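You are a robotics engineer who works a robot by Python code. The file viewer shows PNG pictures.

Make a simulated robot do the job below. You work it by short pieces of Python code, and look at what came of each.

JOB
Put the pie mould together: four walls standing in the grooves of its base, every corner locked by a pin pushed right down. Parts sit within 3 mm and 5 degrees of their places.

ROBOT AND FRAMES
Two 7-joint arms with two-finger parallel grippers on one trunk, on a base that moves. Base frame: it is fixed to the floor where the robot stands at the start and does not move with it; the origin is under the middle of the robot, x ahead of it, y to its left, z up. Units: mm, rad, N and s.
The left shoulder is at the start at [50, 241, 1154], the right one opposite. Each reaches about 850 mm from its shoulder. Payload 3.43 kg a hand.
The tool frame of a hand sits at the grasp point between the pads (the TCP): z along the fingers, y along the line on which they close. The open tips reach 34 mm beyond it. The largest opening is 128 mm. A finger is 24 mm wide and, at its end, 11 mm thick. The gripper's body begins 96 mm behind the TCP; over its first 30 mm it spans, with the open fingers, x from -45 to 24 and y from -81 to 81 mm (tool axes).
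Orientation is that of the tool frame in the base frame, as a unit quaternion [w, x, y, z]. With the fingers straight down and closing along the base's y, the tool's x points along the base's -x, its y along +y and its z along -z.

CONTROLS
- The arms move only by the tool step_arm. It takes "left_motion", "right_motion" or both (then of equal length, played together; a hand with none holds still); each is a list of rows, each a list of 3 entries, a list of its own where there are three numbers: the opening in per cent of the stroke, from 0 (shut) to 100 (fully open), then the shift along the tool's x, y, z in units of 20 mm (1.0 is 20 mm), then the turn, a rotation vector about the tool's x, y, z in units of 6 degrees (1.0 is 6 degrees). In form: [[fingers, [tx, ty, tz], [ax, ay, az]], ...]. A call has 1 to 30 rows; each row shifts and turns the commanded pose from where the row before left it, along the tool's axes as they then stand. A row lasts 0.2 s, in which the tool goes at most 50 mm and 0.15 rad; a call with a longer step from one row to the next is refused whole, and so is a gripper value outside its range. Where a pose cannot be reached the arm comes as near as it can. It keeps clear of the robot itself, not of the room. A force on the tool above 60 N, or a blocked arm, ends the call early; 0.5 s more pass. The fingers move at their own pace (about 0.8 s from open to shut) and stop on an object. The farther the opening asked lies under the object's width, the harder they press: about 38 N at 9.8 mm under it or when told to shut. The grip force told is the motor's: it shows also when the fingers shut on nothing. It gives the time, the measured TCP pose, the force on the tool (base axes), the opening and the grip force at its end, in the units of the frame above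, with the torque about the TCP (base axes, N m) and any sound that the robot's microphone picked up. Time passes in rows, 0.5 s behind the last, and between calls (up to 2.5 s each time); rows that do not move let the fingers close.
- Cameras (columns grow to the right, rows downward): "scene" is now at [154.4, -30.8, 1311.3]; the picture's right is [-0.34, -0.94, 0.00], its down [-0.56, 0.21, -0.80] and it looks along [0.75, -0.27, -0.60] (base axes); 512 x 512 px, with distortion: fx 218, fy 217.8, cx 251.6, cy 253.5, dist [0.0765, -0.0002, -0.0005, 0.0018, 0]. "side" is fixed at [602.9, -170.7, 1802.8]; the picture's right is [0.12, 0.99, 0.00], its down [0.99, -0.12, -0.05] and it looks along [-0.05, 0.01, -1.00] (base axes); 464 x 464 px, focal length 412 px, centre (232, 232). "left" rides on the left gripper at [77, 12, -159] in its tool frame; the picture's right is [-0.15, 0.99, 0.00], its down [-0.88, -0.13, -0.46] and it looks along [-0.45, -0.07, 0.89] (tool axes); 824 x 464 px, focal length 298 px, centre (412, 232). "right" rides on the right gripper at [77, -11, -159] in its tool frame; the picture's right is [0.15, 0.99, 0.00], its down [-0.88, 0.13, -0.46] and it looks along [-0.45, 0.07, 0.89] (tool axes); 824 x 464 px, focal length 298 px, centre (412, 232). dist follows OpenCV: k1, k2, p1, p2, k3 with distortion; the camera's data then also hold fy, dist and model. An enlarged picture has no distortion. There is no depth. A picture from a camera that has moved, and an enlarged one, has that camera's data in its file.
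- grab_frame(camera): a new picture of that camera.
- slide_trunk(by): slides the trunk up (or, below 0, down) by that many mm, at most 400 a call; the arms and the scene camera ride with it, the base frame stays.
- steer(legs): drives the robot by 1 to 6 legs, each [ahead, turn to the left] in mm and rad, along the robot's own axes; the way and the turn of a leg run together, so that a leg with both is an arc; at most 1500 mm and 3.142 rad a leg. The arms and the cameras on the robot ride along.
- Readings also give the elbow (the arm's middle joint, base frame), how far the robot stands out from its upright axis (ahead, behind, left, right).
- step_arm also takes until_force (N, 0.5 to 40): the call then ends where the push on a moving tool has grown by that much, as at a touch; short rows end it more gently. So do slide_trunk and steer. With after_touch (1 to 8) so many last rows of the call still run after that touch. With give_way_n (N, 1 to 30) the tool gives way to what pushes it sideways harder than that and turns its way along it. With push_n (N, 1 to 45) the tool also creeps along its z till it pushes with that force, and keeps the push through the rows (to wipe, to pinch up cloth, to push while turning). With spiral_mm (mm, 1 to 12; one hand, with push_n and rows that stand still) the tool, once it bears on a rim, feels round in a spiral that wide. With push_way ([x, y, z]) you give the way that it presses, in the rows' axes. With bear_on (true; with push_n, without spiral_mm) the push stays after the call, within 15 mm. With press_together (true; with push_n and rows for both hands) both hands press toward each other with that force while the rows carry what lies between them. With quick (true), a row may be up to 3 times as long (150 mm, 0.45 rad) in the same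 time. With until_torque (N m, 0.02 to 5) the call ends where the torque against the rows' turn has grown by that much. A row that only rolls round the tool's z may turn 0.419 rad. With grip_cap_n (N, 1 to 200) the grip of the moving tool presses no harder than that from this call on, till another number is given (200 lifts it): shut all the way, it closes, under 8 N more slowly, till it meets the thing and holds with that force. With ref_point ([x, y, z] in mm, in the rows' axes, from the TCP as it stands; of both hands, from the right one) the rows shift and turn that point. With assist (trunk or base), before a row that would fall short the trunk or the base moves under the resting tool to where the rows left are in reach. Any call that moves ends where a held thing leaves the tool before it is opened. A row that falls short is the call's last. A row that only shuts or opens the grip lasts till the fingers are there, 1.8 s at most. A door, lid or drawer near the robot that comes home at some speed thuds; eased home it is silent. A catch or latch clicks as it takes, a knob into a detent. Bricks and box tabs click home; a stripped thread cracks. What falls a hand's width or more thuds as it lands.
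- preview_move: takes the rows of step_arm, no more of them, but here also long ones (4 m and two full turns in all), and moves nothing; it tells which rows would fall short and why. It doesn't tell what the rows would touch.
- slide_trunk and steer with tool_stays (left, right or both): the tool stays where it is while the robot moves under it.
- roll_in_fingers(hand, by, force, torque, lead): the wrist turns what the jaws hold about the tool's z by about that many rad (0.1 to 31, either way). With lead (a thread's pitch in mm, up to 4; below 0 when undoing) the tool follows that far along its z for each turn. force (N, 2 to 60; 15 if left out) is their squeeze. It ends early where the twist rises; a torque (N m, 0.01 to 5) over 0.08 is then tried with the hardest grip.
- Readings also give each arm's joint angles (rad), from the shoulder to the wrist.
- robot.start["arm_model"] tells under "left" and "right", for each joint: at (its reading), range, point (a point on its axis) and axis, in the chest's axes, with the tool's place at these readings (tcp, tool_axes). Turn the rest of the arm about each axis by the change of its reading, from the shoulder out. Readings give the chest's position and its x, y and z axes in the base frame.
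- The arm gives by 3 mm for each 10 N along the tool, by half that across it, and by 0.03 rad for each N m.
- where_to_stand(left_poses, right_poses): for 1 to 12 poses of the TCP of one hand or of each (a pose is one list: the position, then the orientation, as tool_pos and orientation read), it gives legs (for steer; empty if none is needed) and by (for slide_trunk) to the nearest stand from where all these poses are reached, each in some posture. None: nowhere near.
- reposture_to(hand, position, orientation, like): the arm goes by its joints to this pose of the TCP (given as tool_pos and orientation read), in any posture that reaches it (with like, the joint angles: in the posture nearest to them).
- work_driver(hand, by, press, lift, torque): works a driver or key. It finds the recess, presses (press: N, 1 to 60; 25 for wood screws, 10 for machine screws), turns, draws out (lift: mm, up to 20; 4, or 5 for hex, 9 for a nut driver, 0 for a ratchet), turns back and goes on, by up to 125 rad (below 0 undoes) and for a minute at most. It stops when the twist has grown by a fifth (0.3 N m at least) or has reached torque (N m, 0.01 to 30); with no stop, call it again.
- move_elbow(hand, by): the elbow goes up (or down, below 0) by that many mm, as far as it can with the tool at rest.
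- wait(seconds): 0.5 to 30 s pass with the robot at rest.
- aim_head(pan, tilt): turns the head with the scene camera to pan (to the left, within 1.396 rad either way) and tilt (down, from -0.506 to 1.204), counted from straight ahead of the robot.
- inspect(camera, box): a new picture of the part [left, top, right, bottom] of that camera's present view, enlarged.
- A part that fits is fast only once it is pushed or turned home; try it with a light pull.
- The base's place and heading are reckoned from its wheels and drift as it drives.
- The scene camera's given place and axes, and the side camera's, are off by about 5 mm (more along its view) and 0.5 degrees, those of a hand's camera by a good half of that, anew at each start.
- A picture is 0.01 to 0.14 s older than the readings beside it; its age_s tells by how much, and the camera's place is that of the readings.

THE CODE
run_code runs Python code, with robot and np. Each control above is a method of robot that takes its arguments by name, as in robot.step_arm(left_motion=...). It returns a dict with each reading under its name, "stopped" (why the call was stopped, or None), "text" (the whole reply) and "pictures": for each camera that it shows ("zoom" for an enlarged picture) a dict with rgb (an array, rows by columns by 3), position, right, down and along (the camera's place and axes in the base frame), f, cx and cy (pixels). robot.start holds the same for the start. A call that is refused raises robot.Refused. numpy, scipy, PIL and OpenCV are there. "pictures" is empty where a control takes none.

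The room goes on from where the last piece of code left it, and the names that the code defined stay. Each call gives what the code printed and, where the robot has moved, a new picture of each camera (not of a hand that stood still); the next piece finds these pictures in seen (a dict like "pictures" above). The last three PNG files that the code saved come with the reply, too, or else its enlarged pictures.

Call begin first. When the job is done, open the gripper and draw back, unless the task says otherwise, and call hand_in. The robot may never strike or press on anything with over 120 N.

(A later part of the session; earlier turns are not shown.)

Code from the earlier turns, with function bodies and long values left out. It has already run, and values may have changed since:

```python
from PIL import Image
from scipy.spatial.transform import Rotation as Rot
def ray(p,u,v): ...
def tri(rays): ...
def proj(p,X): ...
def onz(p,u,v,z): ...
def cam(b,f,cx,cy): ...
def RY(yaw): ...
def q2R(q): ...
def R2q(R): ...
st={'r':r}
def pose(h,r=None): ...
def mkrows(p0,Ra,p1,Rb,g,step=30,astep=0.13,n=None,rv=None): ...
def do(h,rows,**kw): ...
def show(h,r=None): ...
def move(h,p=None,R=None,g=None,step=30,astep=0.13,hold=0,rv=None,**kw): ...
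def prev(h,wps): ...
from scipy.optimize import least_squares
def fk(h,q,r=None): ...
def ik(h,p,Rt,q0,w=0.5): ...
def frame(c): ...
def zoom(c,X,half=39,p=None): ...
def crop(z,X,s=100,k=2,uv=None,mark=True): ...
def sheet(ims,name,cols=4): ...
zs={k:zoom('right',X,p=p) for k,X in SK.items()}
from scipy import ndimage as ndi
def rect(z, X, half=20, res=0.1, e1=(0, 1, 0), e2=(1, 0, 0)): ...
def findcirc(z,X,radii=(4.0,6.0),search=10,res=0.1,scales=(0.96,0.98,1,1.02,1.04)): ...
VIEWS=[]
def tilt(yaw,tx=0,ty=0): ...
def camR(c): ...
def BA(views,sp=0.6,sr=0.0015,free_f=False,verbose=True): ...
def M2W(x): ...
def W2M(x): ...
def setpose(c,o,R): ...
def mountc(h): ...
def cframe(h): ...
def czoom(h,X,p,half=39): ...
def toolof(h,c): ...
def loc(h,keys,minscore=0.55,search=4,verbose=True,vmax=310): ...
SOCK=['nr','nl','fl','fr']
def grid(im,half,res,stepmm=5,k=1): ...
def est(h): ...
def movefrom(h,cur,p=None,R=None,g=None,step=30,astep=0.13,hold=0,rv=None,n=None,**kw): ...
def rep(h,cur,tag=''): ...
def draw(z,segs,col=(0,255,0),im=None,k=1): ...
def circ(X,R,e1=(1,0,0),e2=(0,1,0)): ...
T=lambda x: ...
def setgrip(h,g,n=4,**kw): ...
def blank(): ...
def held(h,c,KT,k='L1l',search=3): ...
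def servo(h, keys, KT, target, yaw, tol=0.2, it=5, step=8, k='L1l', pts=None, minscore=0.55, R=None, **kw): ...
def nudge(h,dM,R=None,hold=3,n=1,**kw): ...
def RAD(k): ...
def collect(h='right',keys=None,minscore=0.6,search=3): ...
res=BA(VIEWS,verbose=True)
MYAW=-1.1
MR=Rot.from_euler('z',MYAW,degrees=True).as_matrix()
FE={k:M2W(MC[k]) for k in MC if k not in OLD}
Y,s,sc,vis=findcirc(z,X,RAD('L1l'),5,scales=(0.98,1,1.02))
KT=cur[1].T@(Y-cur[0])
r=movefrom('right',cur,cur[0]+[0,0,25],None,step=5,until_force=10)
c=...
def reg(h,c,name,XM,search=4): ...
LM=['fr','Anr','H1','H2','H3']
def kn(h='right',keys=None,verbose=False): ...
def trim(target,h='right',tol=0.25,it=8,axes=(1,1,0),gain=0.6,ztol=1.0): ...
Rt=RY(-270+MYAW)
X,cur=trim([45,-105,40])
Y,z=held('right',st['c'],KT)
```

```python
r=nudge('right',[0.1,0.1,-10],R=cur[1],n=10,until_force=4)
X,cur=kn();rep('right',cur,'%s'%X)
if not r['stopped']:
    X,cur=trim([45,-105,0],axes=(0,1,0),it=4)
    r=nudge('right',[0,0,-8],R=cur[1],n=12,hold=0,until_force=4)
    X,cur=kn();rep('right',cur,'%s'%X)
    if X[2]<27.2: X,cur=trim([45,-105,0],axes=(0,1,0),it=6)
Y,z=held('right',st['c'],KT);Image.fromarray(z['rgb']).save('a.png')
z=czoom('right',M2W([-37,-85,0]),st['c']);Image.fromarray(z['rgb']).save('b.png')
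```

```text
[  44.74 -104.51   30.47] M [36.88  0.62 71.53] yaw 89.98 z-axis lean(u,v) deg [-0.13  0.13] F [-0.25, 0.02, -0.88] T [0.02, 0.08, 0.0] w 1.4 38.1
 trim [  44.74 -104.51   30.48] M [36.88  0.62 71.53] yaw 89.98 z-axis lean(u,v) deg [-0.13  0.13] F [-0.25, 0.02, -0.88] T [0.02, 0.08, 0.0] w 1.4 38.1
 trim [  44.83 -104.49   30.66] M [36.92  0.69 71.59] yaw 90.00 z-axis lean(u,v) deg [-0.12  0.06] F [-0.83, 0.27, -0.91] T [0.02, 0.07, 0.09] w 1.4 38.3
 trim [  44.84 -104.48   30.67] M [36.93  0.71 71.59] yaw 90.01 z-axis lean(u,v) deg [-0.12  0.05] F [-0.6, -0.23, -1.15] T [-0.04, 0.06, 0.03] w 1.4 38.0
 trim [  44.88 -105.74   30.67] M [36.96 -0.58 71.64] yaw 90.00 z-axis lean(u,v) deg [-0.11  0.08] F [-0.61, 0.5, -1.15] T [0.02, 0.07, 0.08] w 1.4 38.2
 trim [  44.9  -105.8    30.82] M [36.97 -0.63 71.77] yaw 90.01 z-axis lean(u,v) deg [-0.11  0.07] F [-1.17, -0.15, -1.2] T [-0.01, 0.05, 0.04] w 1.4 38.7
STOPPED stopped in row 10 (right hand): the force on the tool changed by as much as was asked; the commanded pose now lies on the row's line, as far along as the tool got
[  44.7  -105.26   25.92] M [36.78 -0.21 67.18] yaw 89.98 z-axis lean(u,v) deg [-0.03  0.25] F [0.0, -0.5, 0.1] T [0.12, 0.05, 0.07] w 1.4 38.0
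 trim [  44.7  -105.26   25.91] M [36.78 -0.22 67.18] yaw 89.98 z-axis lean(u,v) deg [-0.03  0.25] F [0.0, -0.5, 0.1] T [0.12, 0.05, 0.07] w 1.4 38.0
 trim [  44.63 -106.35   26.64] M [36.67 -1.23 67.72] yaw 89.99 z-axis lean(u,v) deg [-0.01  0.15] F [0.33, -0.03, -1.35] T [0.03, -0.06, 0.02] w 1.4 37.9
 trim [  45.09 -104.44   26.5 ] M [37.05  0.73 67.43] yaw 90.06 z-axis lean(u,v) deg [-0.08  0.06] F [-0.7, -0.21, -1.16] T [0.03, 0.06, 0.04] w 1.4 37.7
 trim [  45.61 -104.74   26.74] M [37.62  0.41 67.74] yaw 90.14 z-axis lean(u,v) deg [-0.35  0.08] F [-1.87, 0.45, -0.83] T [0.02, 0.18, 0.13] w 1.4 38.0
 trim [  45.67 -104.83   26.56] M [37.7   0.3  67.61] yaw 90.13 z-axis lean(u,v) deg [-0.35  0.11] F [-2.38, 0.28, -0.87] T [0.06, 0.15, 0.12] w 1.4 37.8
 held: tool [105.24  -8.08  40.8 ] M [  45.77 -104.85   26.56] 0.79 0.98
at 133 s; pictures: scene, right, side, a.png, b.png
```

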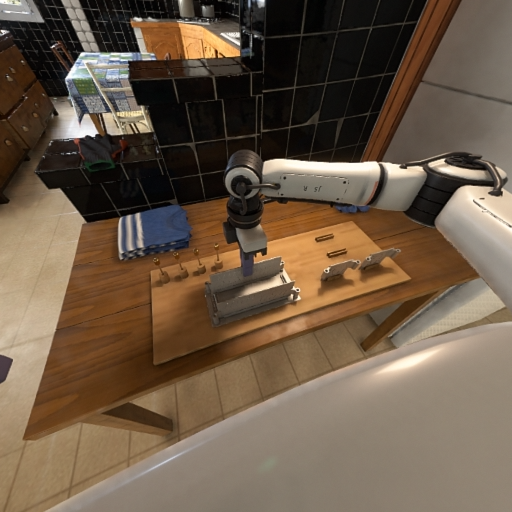

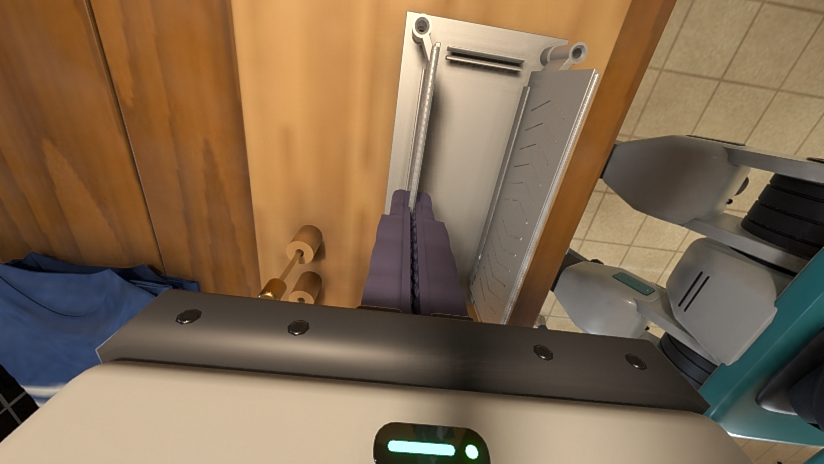

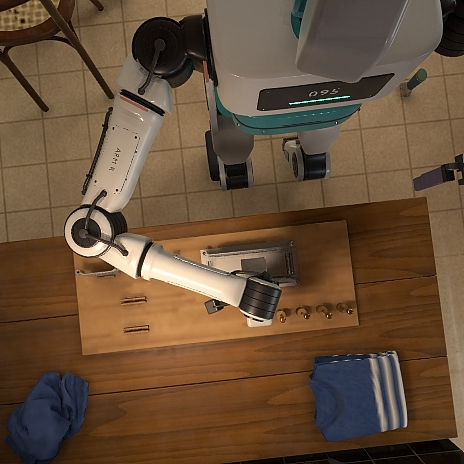

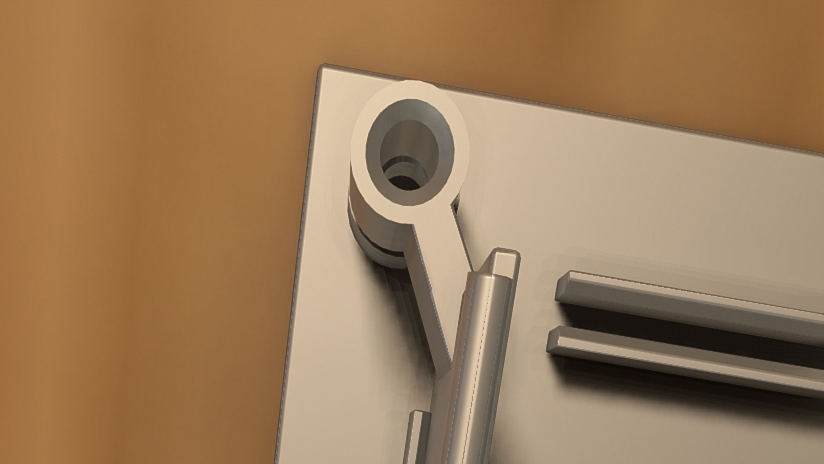

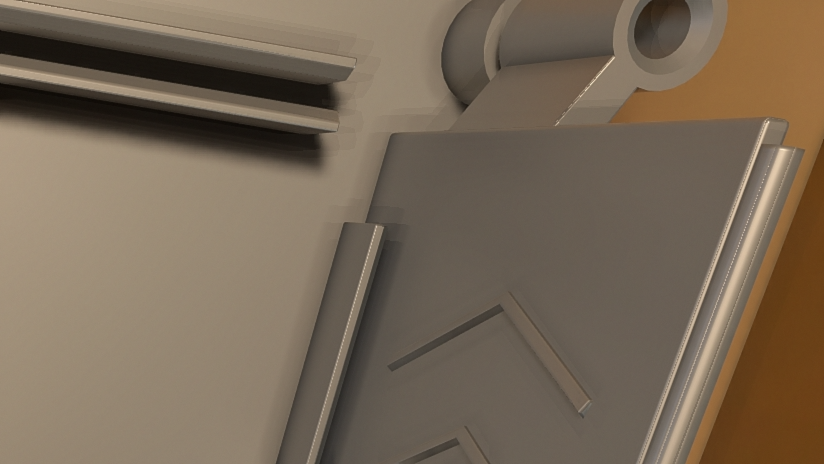

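```python
nudge('right',[-0.5,0,-0.6],R=cur[1]);X,cur=kn();rep('right',cur,'%s'%X)
X,cur=trim([45,-105,26],axes=(0,1,0),it=5,tol=0.3,gain=0.5);blank()
```

```text
[  45.35 -105.     26.16] M [37.29  0.08 67.32] yaw 90.09 z-axis lean(u,v) deg [-0.13  0.19] F [-1.23, 0.14, -0.18] T [0.06, 0.03, 0.08] w 1.4 38.1
 trim [  45.35 -105.     26.16] M [37.29  0.08 67.32] yaw 90.09 z-axis lean(u,v) deg [-0.13  0.19] F [-1.23, 0.14, -0.18] T [0.06, 0.03, 0.08] w 1.4 38.1
at 134 s; pictures: scene, side, a.png
```

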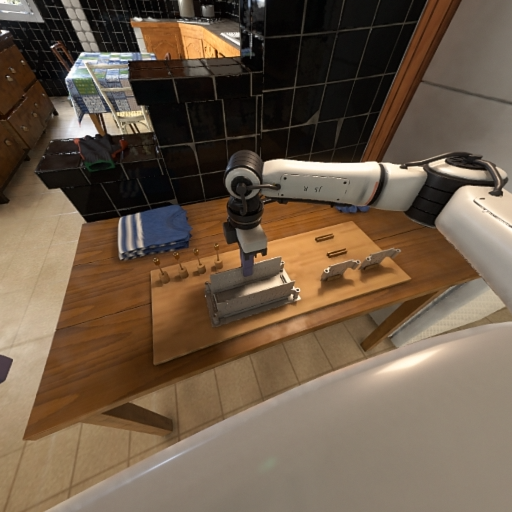

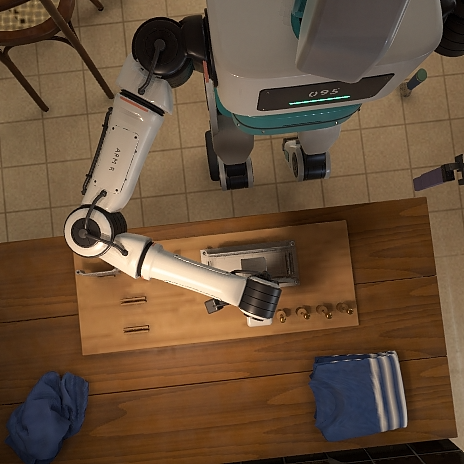

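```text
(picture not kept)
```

```python
setgrip('right',6,2);setgrip('right',20,3);show('right')
cur=est('right')
movefrom('right',cur,cur[0]+[0,0,80],None,step=12,hold=2)
setgrip('right',100,4)
c=loc('right',['Anr','H1','H2','H3','H4']);rep('right',toolof('right',c))
vs=[reg('right',c,'Bfr',[46,-105,26])['rgb'],reg('right',c,'Bfl',[46,105,26])['rgb']]
sheet(vs,'a.png',2)
FE.pop('fl');FE.pop('fr')
```

```text
right t 136.2 p [ 685.  -135.3  875.6] yaw/ty/tx [88.87  0.16  0.16] F [0.4, -0.2, -0.7] T [0.02, -0.03, -0.02] w 25.1 gf 0.0
 loc {'Anr': 0.64, 'H1': 0.77, 'H2': 0.77, 'H3': 0.57} d [-0.03  0.45 -0.06] [ 0.05 -0.01  0.13] res [-0.01 -0.   -0.01 -0.01 -0.01  0.01  0.03  0.01]
 M [ 37.93  -0.56 146.83] yaw 90.07 z-axis lean(u,v) deg [-0.08  0.24] F [-0.15, -0.04, -0.13] T [0.0, 0.03, -0.02] w 128.2 0.1
 reg Bfr [  45.48 -104.93   26.  ] 0.75 0.98
 reg Bfl [ 45.5  105.03  26.  ] 0.63 1
at 141 s; pictures: scene, right, side, a.png
```

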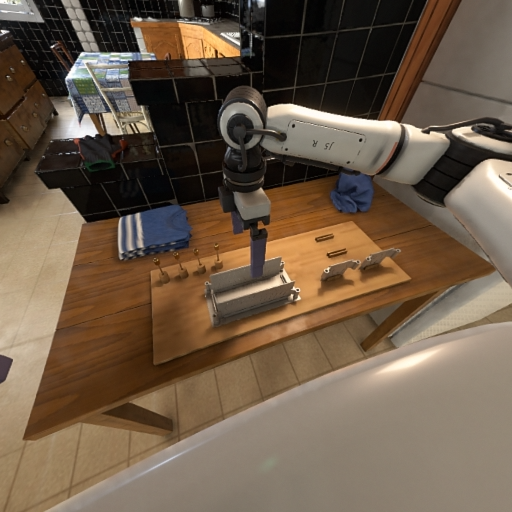

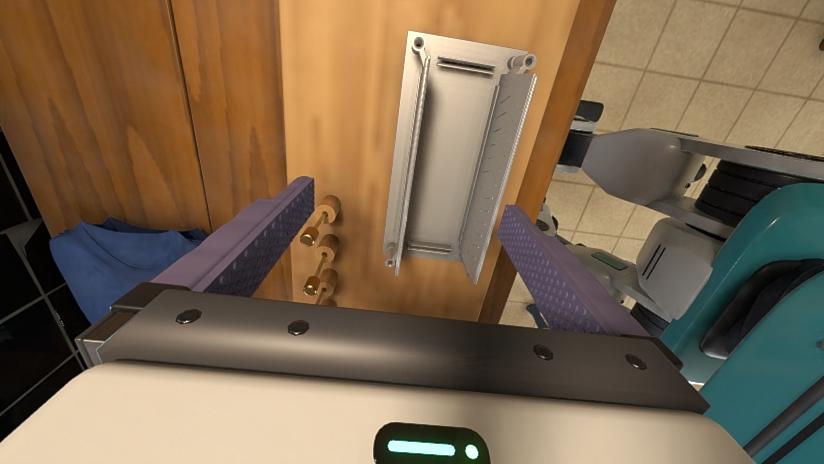

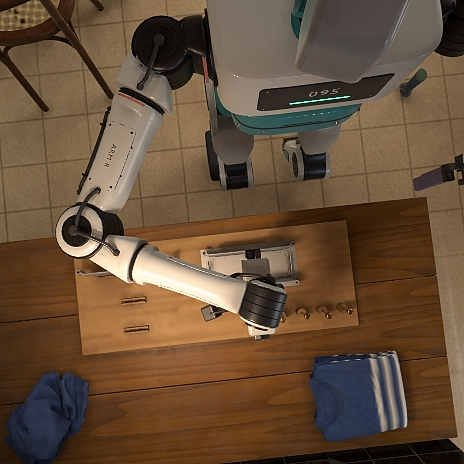

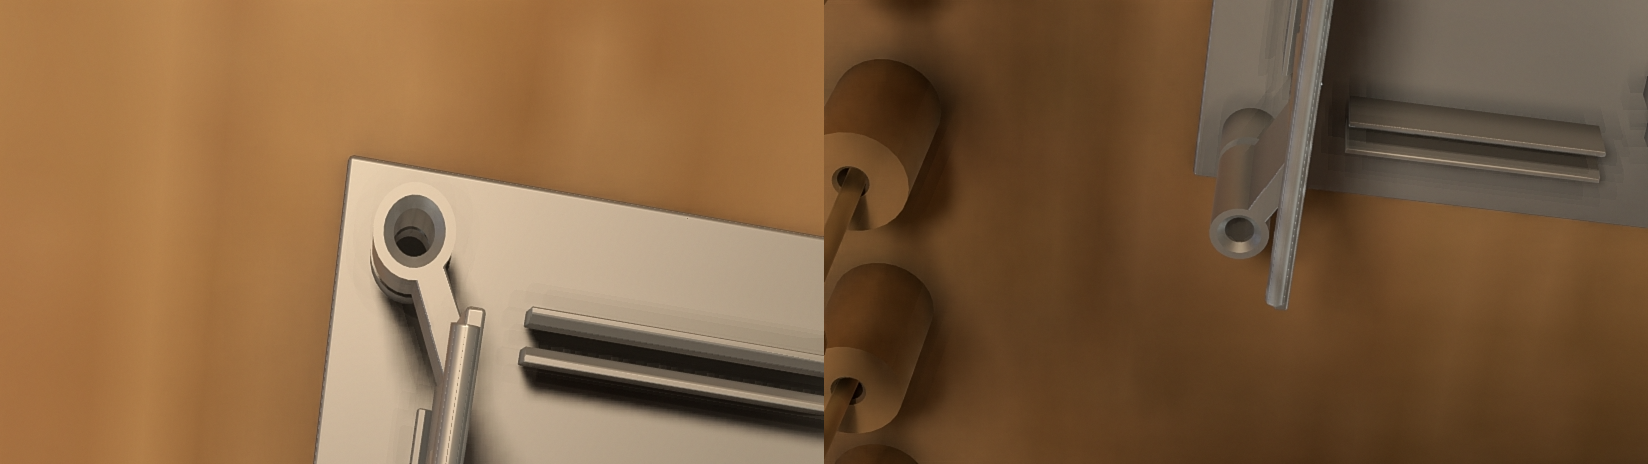

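```python
move('right',M2W([20,-120,175]),-180+MYAW,g=25)
move('right',M2W([-20,-230,160]),-90+MYAW)
move('right',M2W([-20,-230,110]),-90+MYAW,hold=2)
c=loc('right',['S1l','S1r','S2l','S2r','Anr','Bfr']);cur=toolof('right',c);rep('right',cur)
z=czoom('right',M2W([-24,-200,60]),c,50);Image.fromarray(draw(z,[M2W([[-20,-260,-12],[-20,-200,-12]]),M2W([[-24.5,-260,60],[-24.5,-195,60]])])).save('a.png')
movefrom('right',cur,M2W([-20,-230,66]),-90+MYAW,step=12,hold=2,until_force=6)
c=loc('right',['S1l','S1r','S2l','S2r','Anr','Bfr']);cur=toolof('right',c);rep('right',cur)
```

```text
loc {'S1r': 0.78, 'S2l': 0.69, 'Bfr': 0.86} d [ 2.4   0.44 -0.51] [-0.07  0.07  0.54] res [ 0.12  0.02  0.02  0.03 -0.1  -0.06]
 M [ -19.56 -230.44  109.91] yaw -89.32 z-axis lean(u,v) deg [-0.49 -0.28] F [-0.09, 0.16, -0.26] T [-0.03, -0.01, -0.03] w 32.2 0.1
 loc {'S1r': 0.65} d [ 1.02 -0.35  0.22] [-0.01 -0.    0.02] res [0.02 0.01]
 M [ -18.56 -230.39   66.49] yaw -90.32 z-axis lean(u,v) deg [0.3  0.14] F [-0.14, -0.09, -0.4] T [0.0, -0.01, -0.01] w 32.2 0.2
at 150 s; pictures: scene, right, side, a.png
```

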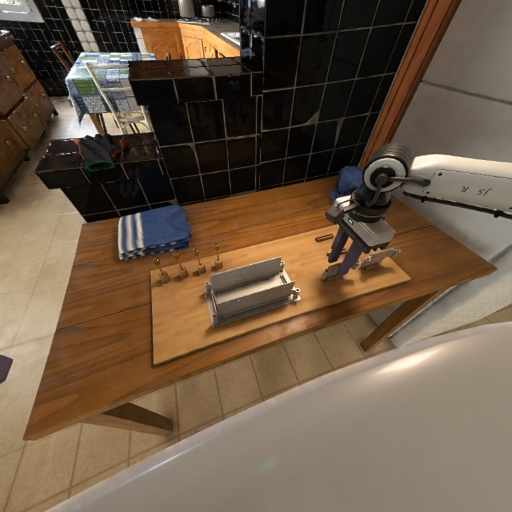

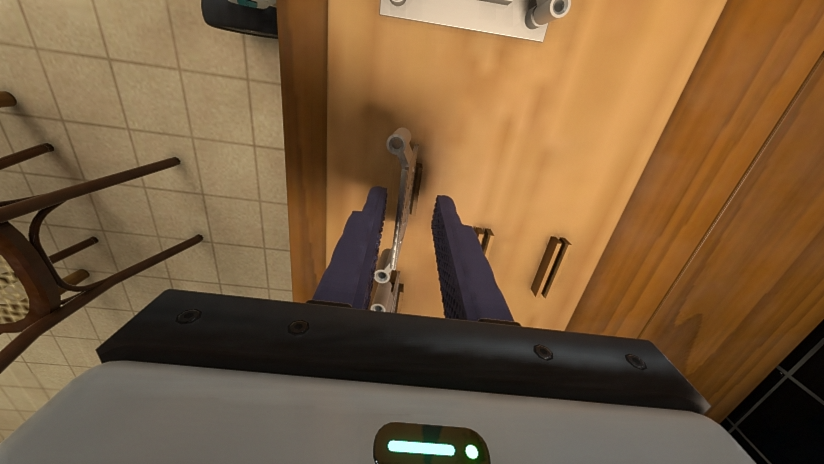

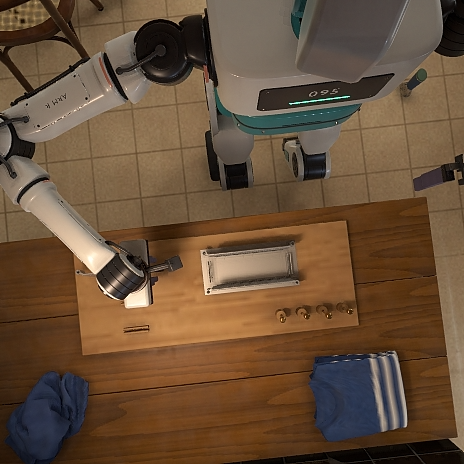

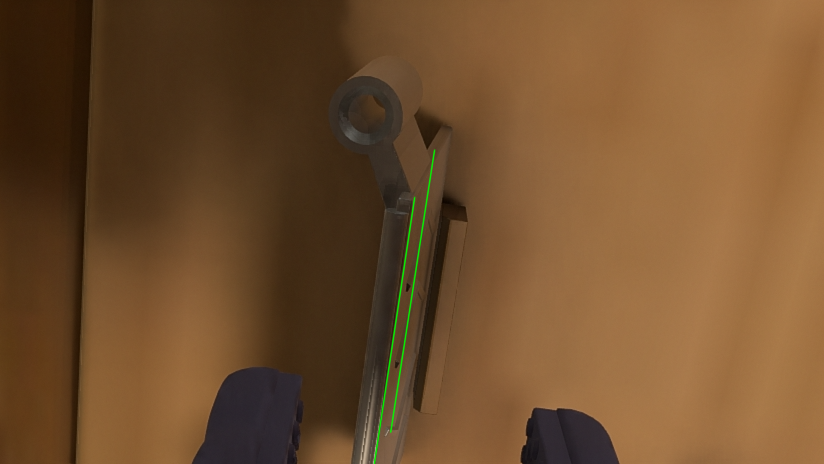

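```python
c=cframe('right');cur=toolof('right',c);rep('right',cur)
vs=[]
for k in ('S1l','S1r','S2l'):
    z=czoom('right',FE[k],c);Y,s,sc,vis=findcirc(z,FE[k],RAD(k),5,scales=(0.98,1,1.02));print(k,W2M(Y),W2M(FE[k]),s,sc);vs.append(vis)
sheet(vs,'a.png',3)
z=czoom('right',M2W([-20,-215,0]),c,39)
Image.fromarray(grid(rect(z,M2W([-20,-205,-2]),20,0.05,MR[:,1],MR[:,0]),20,0.05)).save('b.png')
Image.fromarray(z['rgb']).save('c.png')
```

```text
M [ -19.58 -230.05   66.27] yaw -90.34 z-axis lean(u,v) deg [0.3  0.15] F [-0.14, -0.09, -0.4] T [0.0, -0.01, -0.01] w 32.2 0.2
S1l [ -33.48 -185.08   55.3 ] [ -32.62 -185.     55.3 ] 0.6323298215866089 0.98
S1r [ -33.52 -274.4    55.54] [ -32.5  -274.91   55.54] 0.6629143357276917 0.98
S2l [ -33.7  -304.17   55.58] [ -32.44 -304.87   55.58] 0.40690839290618896 0.98
at 150 s; pictures: a.png, b.png, c.png
```

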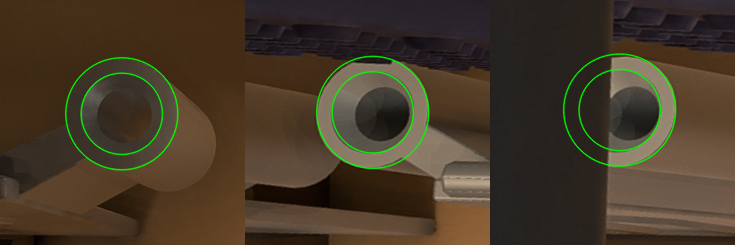

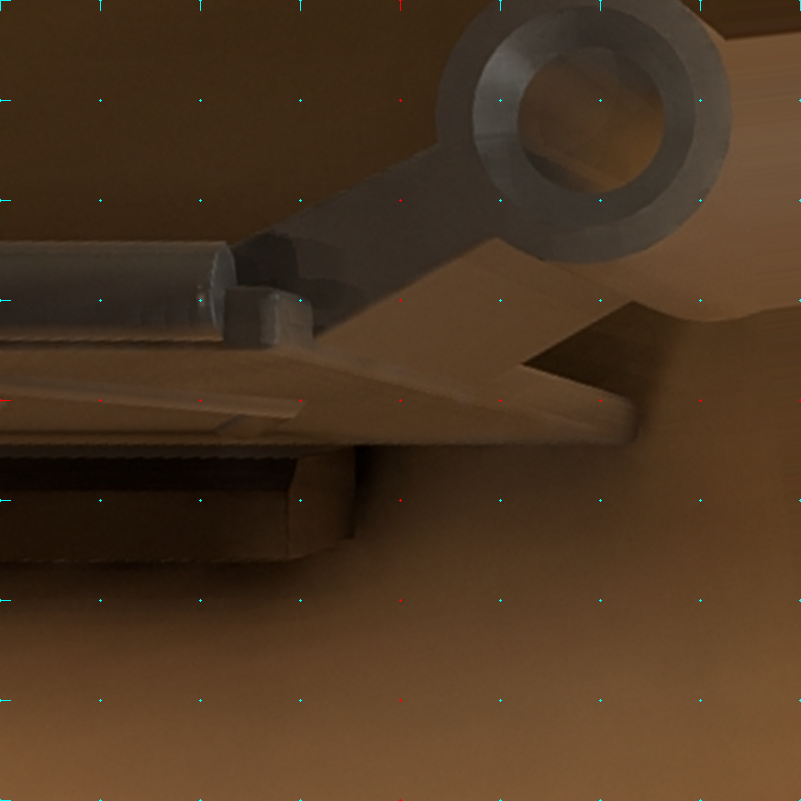

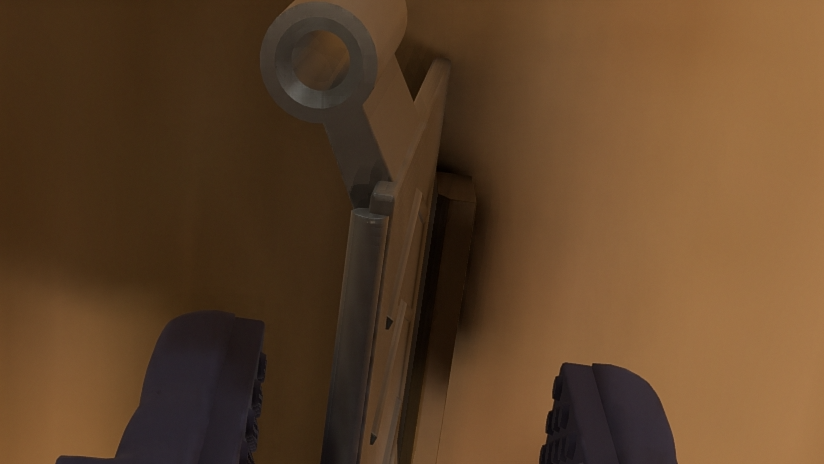

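```python
movefrom('right',cur,M2W([-19.1,-230,66.2]),RY(-90.1+MYAW)@np.eye(3),hold=3)
c=cframe('right');cur=toolof('right',c);rep('right',cur)
setgrip('right',14,2);setgrip('right',0,5)
c=cframe('right');cur=toolof('right',c);rep('right',cur)
X=M2W([-27,-185,56.3]);z=czoom('right',X,c);Y,s,sc,vis=findcirc(z,X,RAD('L1l'),5,scales=(0.98,1,1.02));print(W2M(Y),s,sc)
KT=cur[1].T@(Y-cur[0]);print('knuckle in tool',KT)
Image.fromarray(z['rgb']).save('a.png')
```

```text
M [ -20.63 -229.5    66.83] yaw -90.37 z-axis lean(u,v) deg [-0.03 -0.07] F [-0.1, 0.26, -0.01] T [-0.01, 0.02, 0.0] w 32.2 0.1
 M [ -19.72 -229.88   66.62] yaw -90.28 z-axis lean(u,v) deg [ 0.2  -0.13] F [1.42, -0.11, -0.04] T [-0.03, -0.17, 0.04] w 1.2 38.0
[ -27.7  -185.42   56.3 ] 0.58054119348526 0.98
knuckle in tool [44.44 -8.23 10.19]
at 154 s; pictures: scene, right, side, a.png
```

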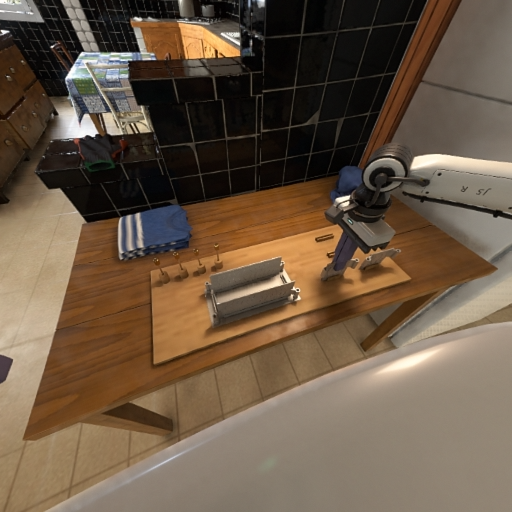

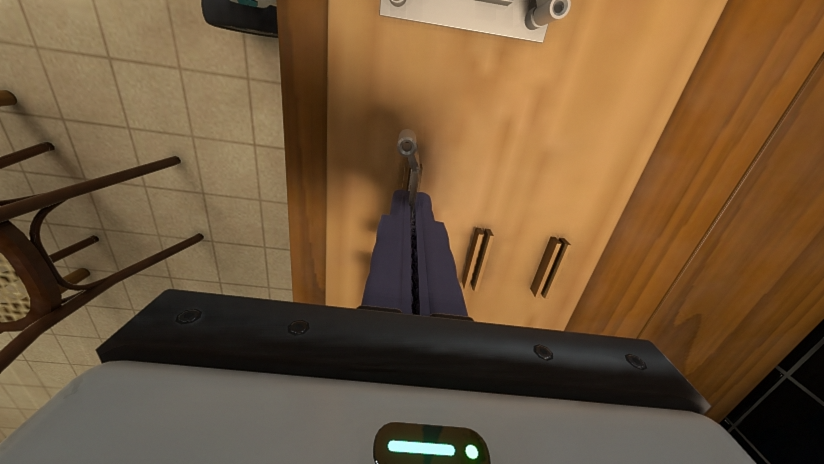

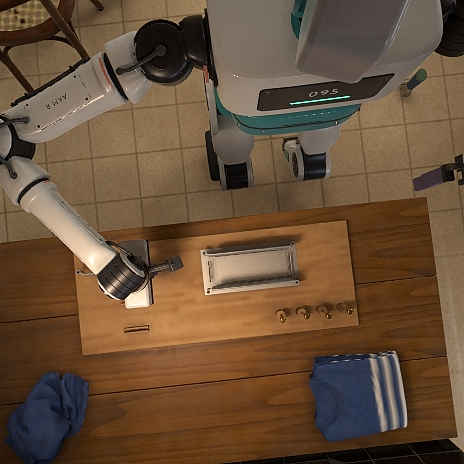

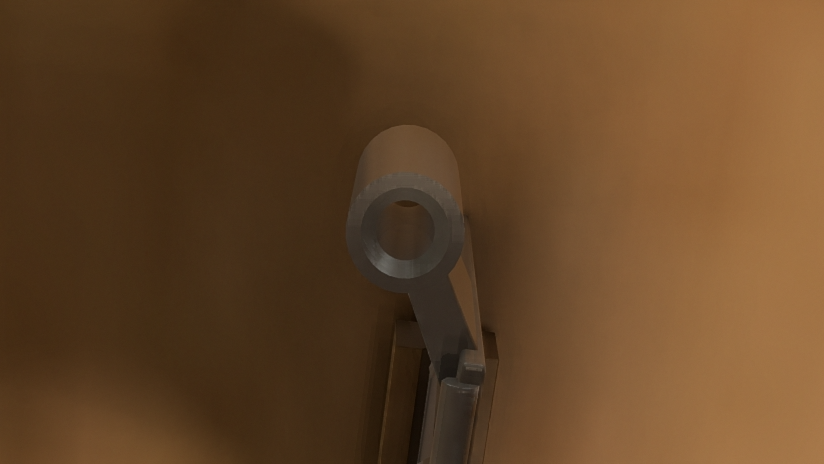

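```python
for k in('S1l','S1r'):FE.pop(k)
r=movefrom('right',cur,cur[0]+[0.5,0,25],None,step=5,until_force=10);show('right')
if not r['stopped']:
    cur=est('right');movefrom('right',cur,M2W([-19,-230,165]),-90+MYAW,step=20)
    cur=est('right');movefrom('right',cur,M2W([0,-112,160]),0+MYAW,step=25,astep=0.1,hold=3)
    LM=['Anr','Anl','Bfr','Bfl','H1','H2','H3','H4']
    c=loc('right',LM);cur=toolof('right',c);rep('right',cur)
    Y,z=held('right',c,KT);Image.fromarray(z['rgb']).save('a.png');print(st['r']['right_joint angles'])
    c=loc('right',['H1','H2','H3','H4'])
    for k in('Anr','Anl','Bfr','Bfl'):
        z=czoom('right',FE[k],c);Y,s,sc,vis=findcirc(z,FE[k],RAD(k),5,scales=(0.98,1,1.02));print(k,W2M(Y),W2M(FE[k]),s,sc)
```

```text
right t 155.1 p [ 623.9 -364.5  900.4] yaw/ty/tx [-91.46   0.    -0.  ] F [0.4, 0.0, -0.5] T [-0.01, -0.01, -0.01] w 1.2 gf 38.1
 loc {'Anr': 0.74, 'Anl': 0.59, 'H1': 0.73, 'H2': 0.75, 'H3': 0.77, 'H4': 0.73} d [ 2.38  0.63 -0.51] [0.11 0.27 0.21] res [-0.18 -0.14 -0.01  0.53 -0.04 -0.06  0.04 -0.07  0.14 -0.07  0.05 -0.15]
 M [   4.33 -110.59  156.67] yaw 0.13 z-axis lean(u,v) deg [-0.46  0.22] F [-0.25, 0.23, -0.65] T [0.01, -0.03, 0.03] w 1.2 37.9
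 held: tool [44.45 -8.2  10.2 ] M [ -40.18 -118.85  146.8 ] 0.59 0.98
[1.464, 0.946, -1.279, 1.946, -1.552, 1.784, -2.128]
 loc {'H1': 0.72, 'H2': 0.75, 'H3': 0.77, 'H4': 0.73} d [0.44 0.49 0.44] [-0.05 -0.05  0.1 ] res [-0.    0.04 -0.01  0.02  0.05  0.01 -0.03 -0.06]
Anr [ -47.09 -105.15   26.3 ] [ -46.03 -104.95   26.3 ] 0.7735108137130737 0.98
Anl [-46.8  104.37  26.44] [-45.5  104.99  26.44] 0.5883702039718628 1
Bfr [  46.18 -105.3    26.  ] [  45.48 -104.93   26.  ] 0.13871872425079346 0.98
Bfl [ 45.34 105.09  26.  ] [ 45.5  105.03  26.  ] 0.19337111711502075 0.98
at 160 s; pictures: scene, right, side, a.png
```

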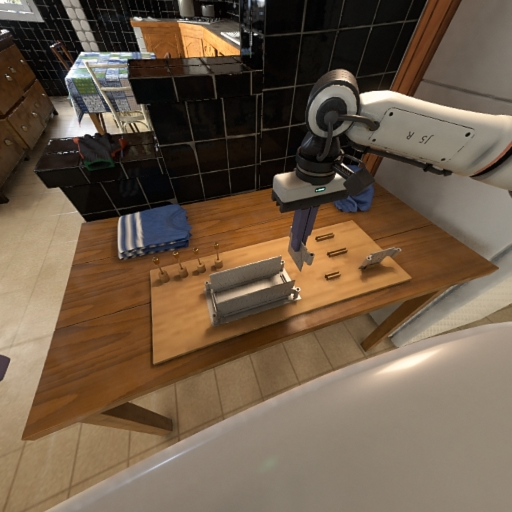

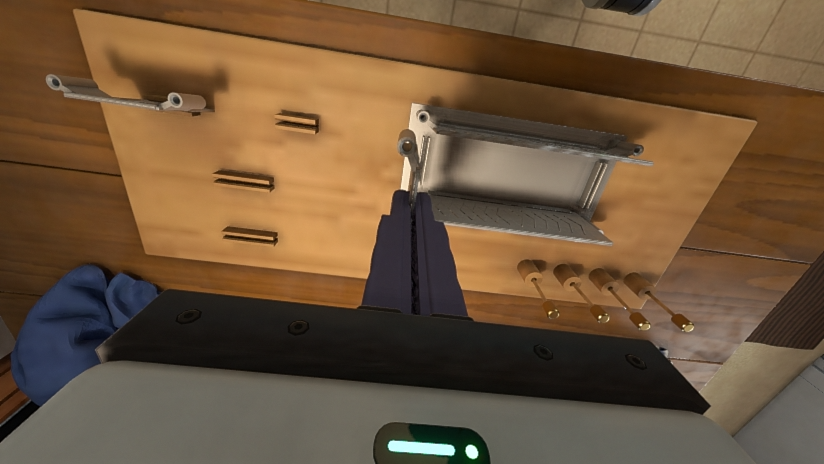

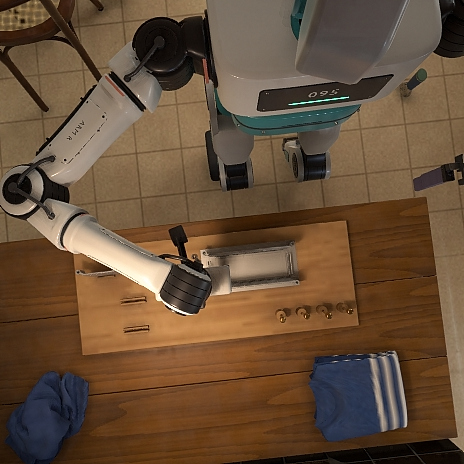

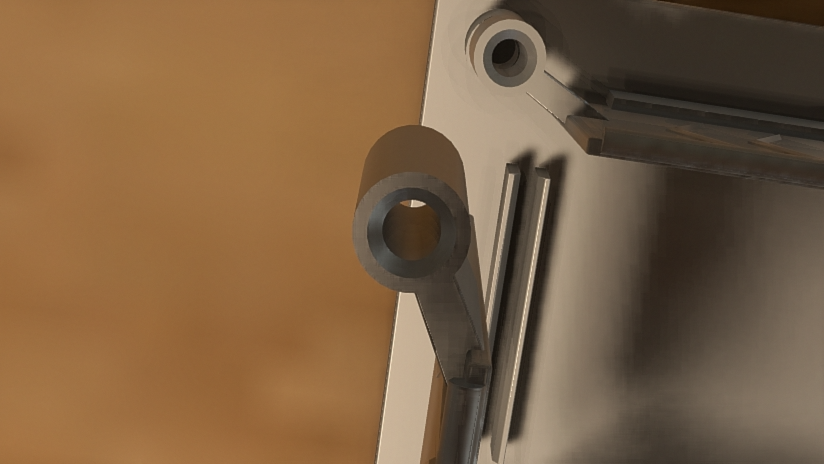

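```python
import glob,os,json
fs=sorted(glob.glob('*_zoom.png'));print(len(fs),fs[:3]);im=Image.open(fs[20]);print(im.info)
```

```text
0 []
Traceback (most recent call last):
  File "code41", line 3, in <module>
    fs=sorted(glob.glob('*_zoom.png'));print(len(fs),fs[:3]);im=Image.open(fs[20]);print(im.info)
                                                                           ~~^^^^
IndexError: list index out of range
at 160 s; pictures: none, as the robot has not moved
```

```python
def viewcam(res,i):
    dt,dr,df,P,pv=res;V=VIEWS[i];e=pv[i]
    R=Rot.from_rotvec(e[3:]).as_matrix()@camR(V['cam']);o=V['cam']['position']+e[:3]+R@dt;R=R@Rot.from_rotvec(dr).as_matrix()
    O=np.mean([P[k] for k in SOCK],0);vv=(P['nl']-P['nr']+P['fl']-P['fr']);Q=Rot.from_euler('z',np.arctan2(-vv[0],vv[1])).as_matrix()
    return M2W((o-O)@Q),MR@Q.T@R
o,R=viewcam(res,0);print(W2M(o))
Z0={k:setpose(zs[k],o,R) for k in zs}
SG={'nr':(-1,-1),'nl':(-1,1),'fl':(1,1),'fr':(1,-1)}
ims=[grid(rect(Z0[k],M2W([50*SG[k][0],110*SG[k][1],-10]),15,0.05,MR[:,1],MR[:,0]),15,0.05,1*5) for k in ('nr','nl','fr','fl')]
z=czoom('right',M2W([-45,-105,-10]),c)
ims.insert(2,grid(rect(z,M2W([-50,-110,-10]),15,0.05,MR[:,1],MR[:,0]),15,0.05));print(W2M(c['position']))
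ims.append(grid(rect(z,M2W([-25,-97,-2]),15,0.05,MR[:,1],MR[:,0]),15,0.05))
sheet(ims,'a.png',3)
```

```text
[-56.04  -6.24 299.74]
[ -74.43 -122.26  316.59]
at 160 s; pictures: a.png
```

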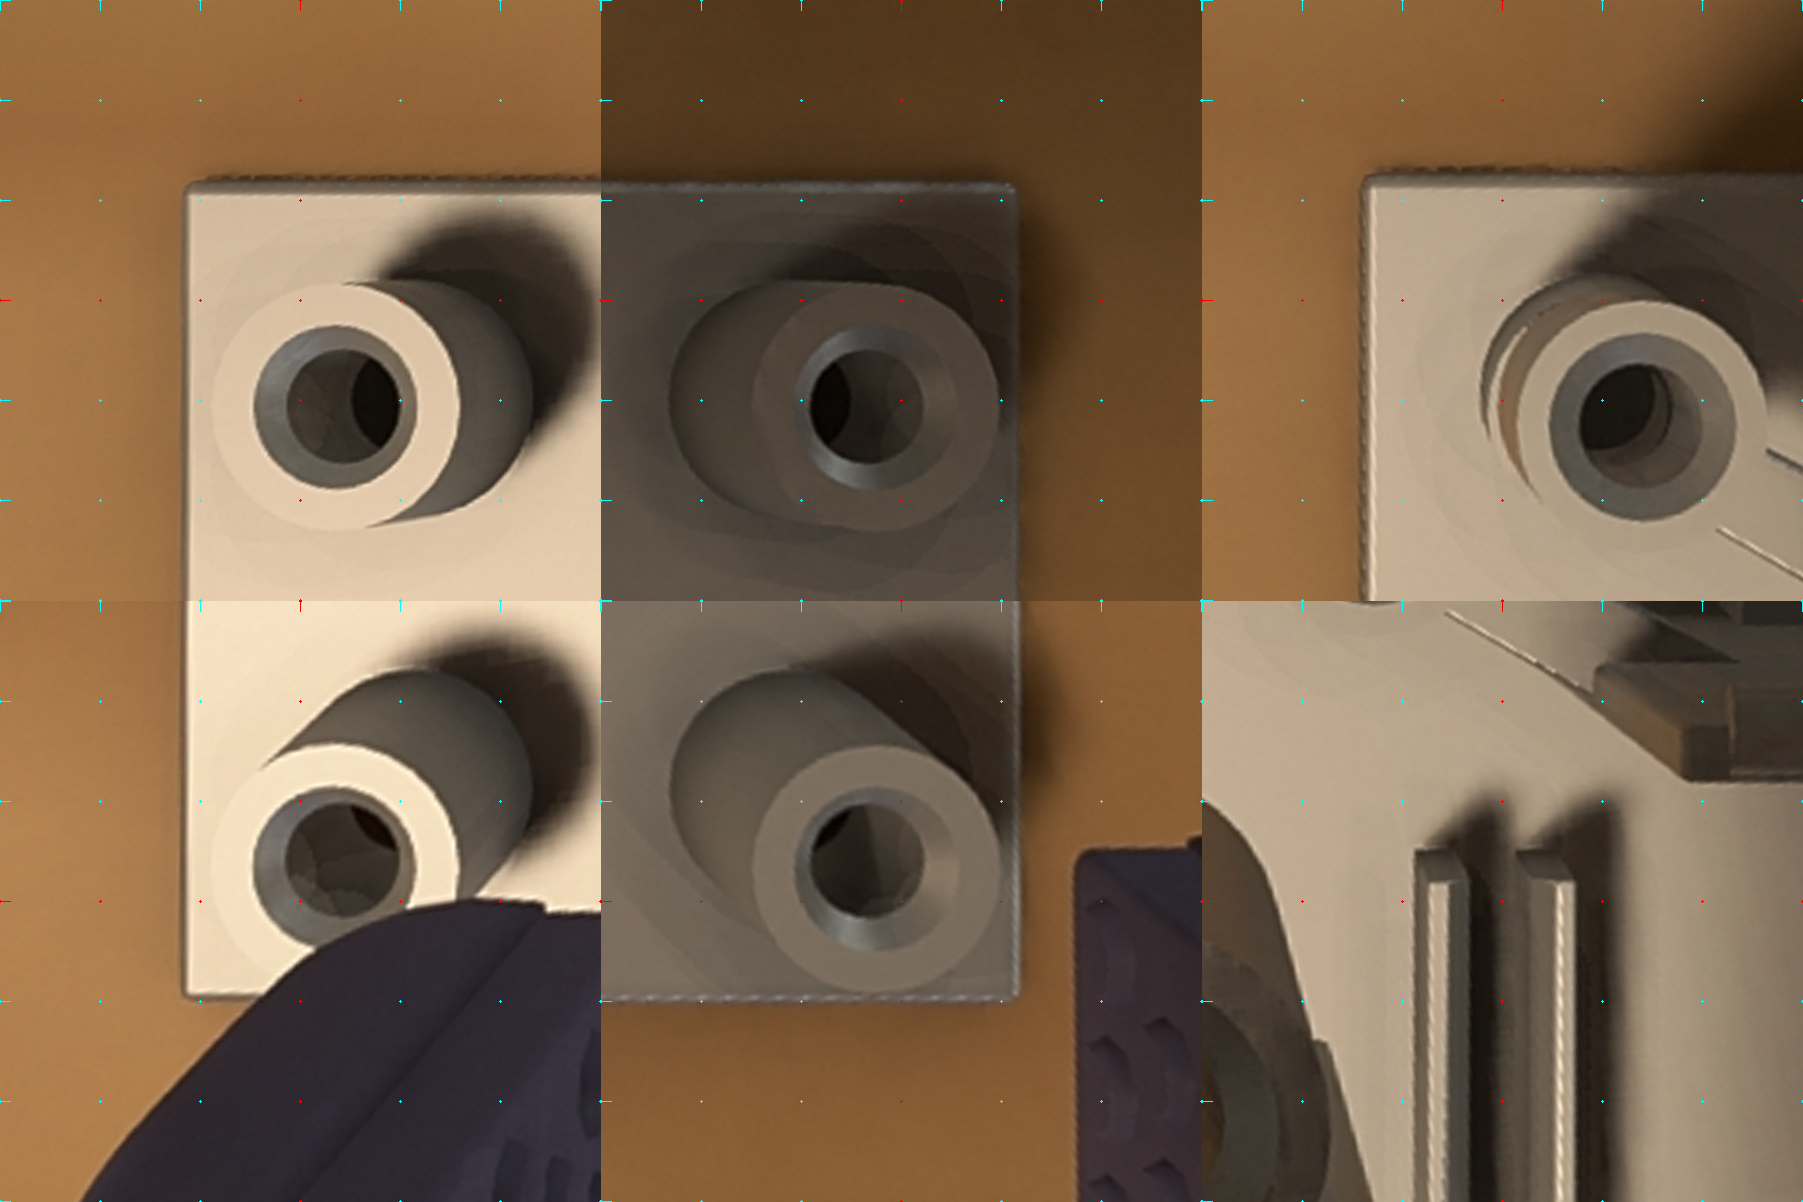

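```python
ZP=-12.3
def findcorner(z,X,sg,L=(2,14),search=3.0):
    res=0.1;half=20;im=rect(z,X,half,res,MR[:,1],MR[:,0]).astype(np.float32)+3
    ch=(im[...,0]-im[...,2])/(im[...,0]+im[...,2]);n=im.shape[0]//2;cm=W2M(z['position']);Xm=W2M(X);out=[];sc=[]
    if sg[0]<0:ch=ch[::-1]
    if sg[1]<0:ch=ch[:,::-1]
    for ax in (0,1):
        A=ch if ax==0 else ch.T
        s=int(search/res);strip=A[n-s-8:n+s+9,n-int(L[1]/res):n-int(L[0]/res)]
        g=ndi.gaussian_filter(strip,(1.5,2),order=(1,0))[8:-8]
        pr=np.median(g,1);i=int(np.clip(pr.argmax(),1,len(pr)-2));di=0.5*(pr[i-1]-pr[i+1])/(pr[i-1]-2*pr[i]+pr[i+1]-1e-12)
        off=(i+np.clip(di,-1,1)-s)*res
        outside=(cm[ax]-Xm[ax])*sg[ax]
        if outside>0:off-=outside*1.7/(cm[2]-ZP)
        out.append(off*sg[ax]);sc.append(pr[i]/0.03)
    return M2W(Xm+np.array(out+[0])),float(min(sc))
for k in SG:
    X=M2W([56*SG[k][0],116.7*SG[k][1],ZP]);Y,s=findcorner(Z0[k],X,SG[k]);print(k,W2M(Y),s)
X=M2W([-56,-116.7,ZP]);Y,s=findcorner(z,X,SG['nr']);print(W2M(Y),s)
```

```text
nr [ -55.99 -116.61  -12.3 ] 1.2278621196746826
nl [-56.   116.84 -12.3 ] 2.1055212020874023
fl [ 55.92 116.91 -12.3 ] 1.9751020669937134
fr [  55.5  -116.57  -12.3 ] 0.007713702507317066
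[ -56.14 -116.88  -12.3 ] 1.1873500347137451
at 160 s; pictures: none, as the robot has not moved
```

```python
for k in SG:FE['C'+k]=M2W([56*SG[k][0],116.8*SG[k][1],ZP])
def loc(h,keys,minscore=0.55,search=4,verbose=True,vmax=310):
    p=cframe(h);obs={}
    for k in keys:
        X=FE[k]
        if (X-p['position'])@p['along']<50: continue
        u,v=proj(p,X)
        if not(8<u<816 and 8<v<vmax): continue
        z=czoom(h,X,p)
        if k[0]=='C':
            Y,s=findcorner(z,X,SG[k[1:]]);sg=0.12
        else:
            Y,s,sc,vis=findcirc(z,X,radii=RAD(k),search=search,scales=(1,));sg=0.06
        if s>minscore: obs[k]=(Y,s,sg)
    o0,Rc=p['position'],camR(p);tp=toolof(h,p)[0]
    def ps(x):
        dR=Rot.from_rotvec(x[3:]).as_matrix();return tp+x[:3]+dR@(o0-tp),dR@Rc
    def f(x):
        o,R=ps(x);rs=[]
        for k,(Y,s,sg) in obs.items():
            a=Rc.T@(Y-o0);d=R.T@(FE[k]-o);rs+=list((d[:2]/d[2]-a[:2]/a[2])*d[2]/sg)
        return np.r_[rs,x[:3]/0.55,x[3:]/0.0013]
    s=least_squares(f,np.zeros(6),x_scale=[1,1,1,.003,.003,.003])
    bad=len(obs)==0 or np.abs(s.fun).max()>3.5
    if verbose or bad:print(' loc','BAD' if bad else '',{k:round(v[1],2) for k,v in obs.items()},'d',s.x[:3],np.degrees(s.x[3:]),'res/sig',np.round(s.fun[:-6],1))
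    return setpose(p,*ps(s.x))
LM=['Cnr','H1','H2','H3','H4']
KT=np.array([44.45,-8.2,10.2])
X,cur=kn(verbose=True);rep('right',cur,'%s'%X)
Rt=RY(MYAW)
movefrom('right',cur,M2W([-45,-108,136])-Rt@KT,Rt,step=6,hold=3,until_force=3)
X,cur=trim([-45,-108,136],tol=0.6,it=3)
r=nudge('right',np.array([-45,-108,105])-X,R=cur[1],n=8,until_force=3)
X,cur=kn(verbose=True);rep('right',cur,'%s'%X)
Y,z=held('right',st['c'],KT);Image.fromarray(z['rgb']).save('a.png')
z=robot.inspect(camera='scene',box=[240,235,330,325])['pictures']['zoom'];Image.fromarray(z['rgb']).resize((900,900),Image.LANCZOS).save('b.png')
```

```text
loc  {'Cnr': 1.19, 'H1': 0.72, 'H2': 0.75, 'H3': 0.76, 'H4': 0.73} d [0.57 0.54 0.32] [-0.04 -0.04  0.11] res/sig [ 0.3  0.2 -0.4  0.5 -0.1  0.2  0.9  0.3 -0.4 -0.9]
[ -41.94 -118.92  147.39] M [   2.53 -110.71  157.49] yaw 0.03 z-axis lean(u,v) deg [-0.15  0.08] F [-0.25, 0.23, -0.65] T [0.01, -0.03, 0.03] w 1.2 37.9
 trim [ -44.86 -109.62  134.64] M [  -0.39 -101.45  144.78] yaw -0.02 z-axis lean(u,v) deg [-0.08  0.09] F [-0.11, 0.11, -0.87] T [0.01, -0.01, -0.02] w 1.2 38.0
 trim [ -45.37 -108.38  134.73] M [  -0.89 -100.22  144.82] yaw -0.03 z-axis lean(u,v) deg [-0.16  0.09] F [0.08, -0.13, -0.68] T [-0.01, 0.03, 0.0] w 1.2 37.8
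 loc  {'Cnr': 1.2, 'H1': 0.73, 'H2': 0.75} d [ 0.78  1.01 -0.56] [-0.01 -0.01  0.06] res/sig [ 0.3  0.6 -0.1  0.3  0.1 -0.5]
[ -43.7  -107.96  106.3 ] M [  0.78 -99.82 116.39] yaw -0.06 z-axis lean(u,v) deg [-0.16  0.1 ] F [0.04, 0.13, -0.39] T [0.02, -0.01, 0.02] w 1.2 38.3
 held: tool [44.46 -8.21 10.2 ] M [ -43.72 -107.96  106.3 ] 0.68 0.98
at 165 s; pictures: scene, right, side, a.png, b.png
```

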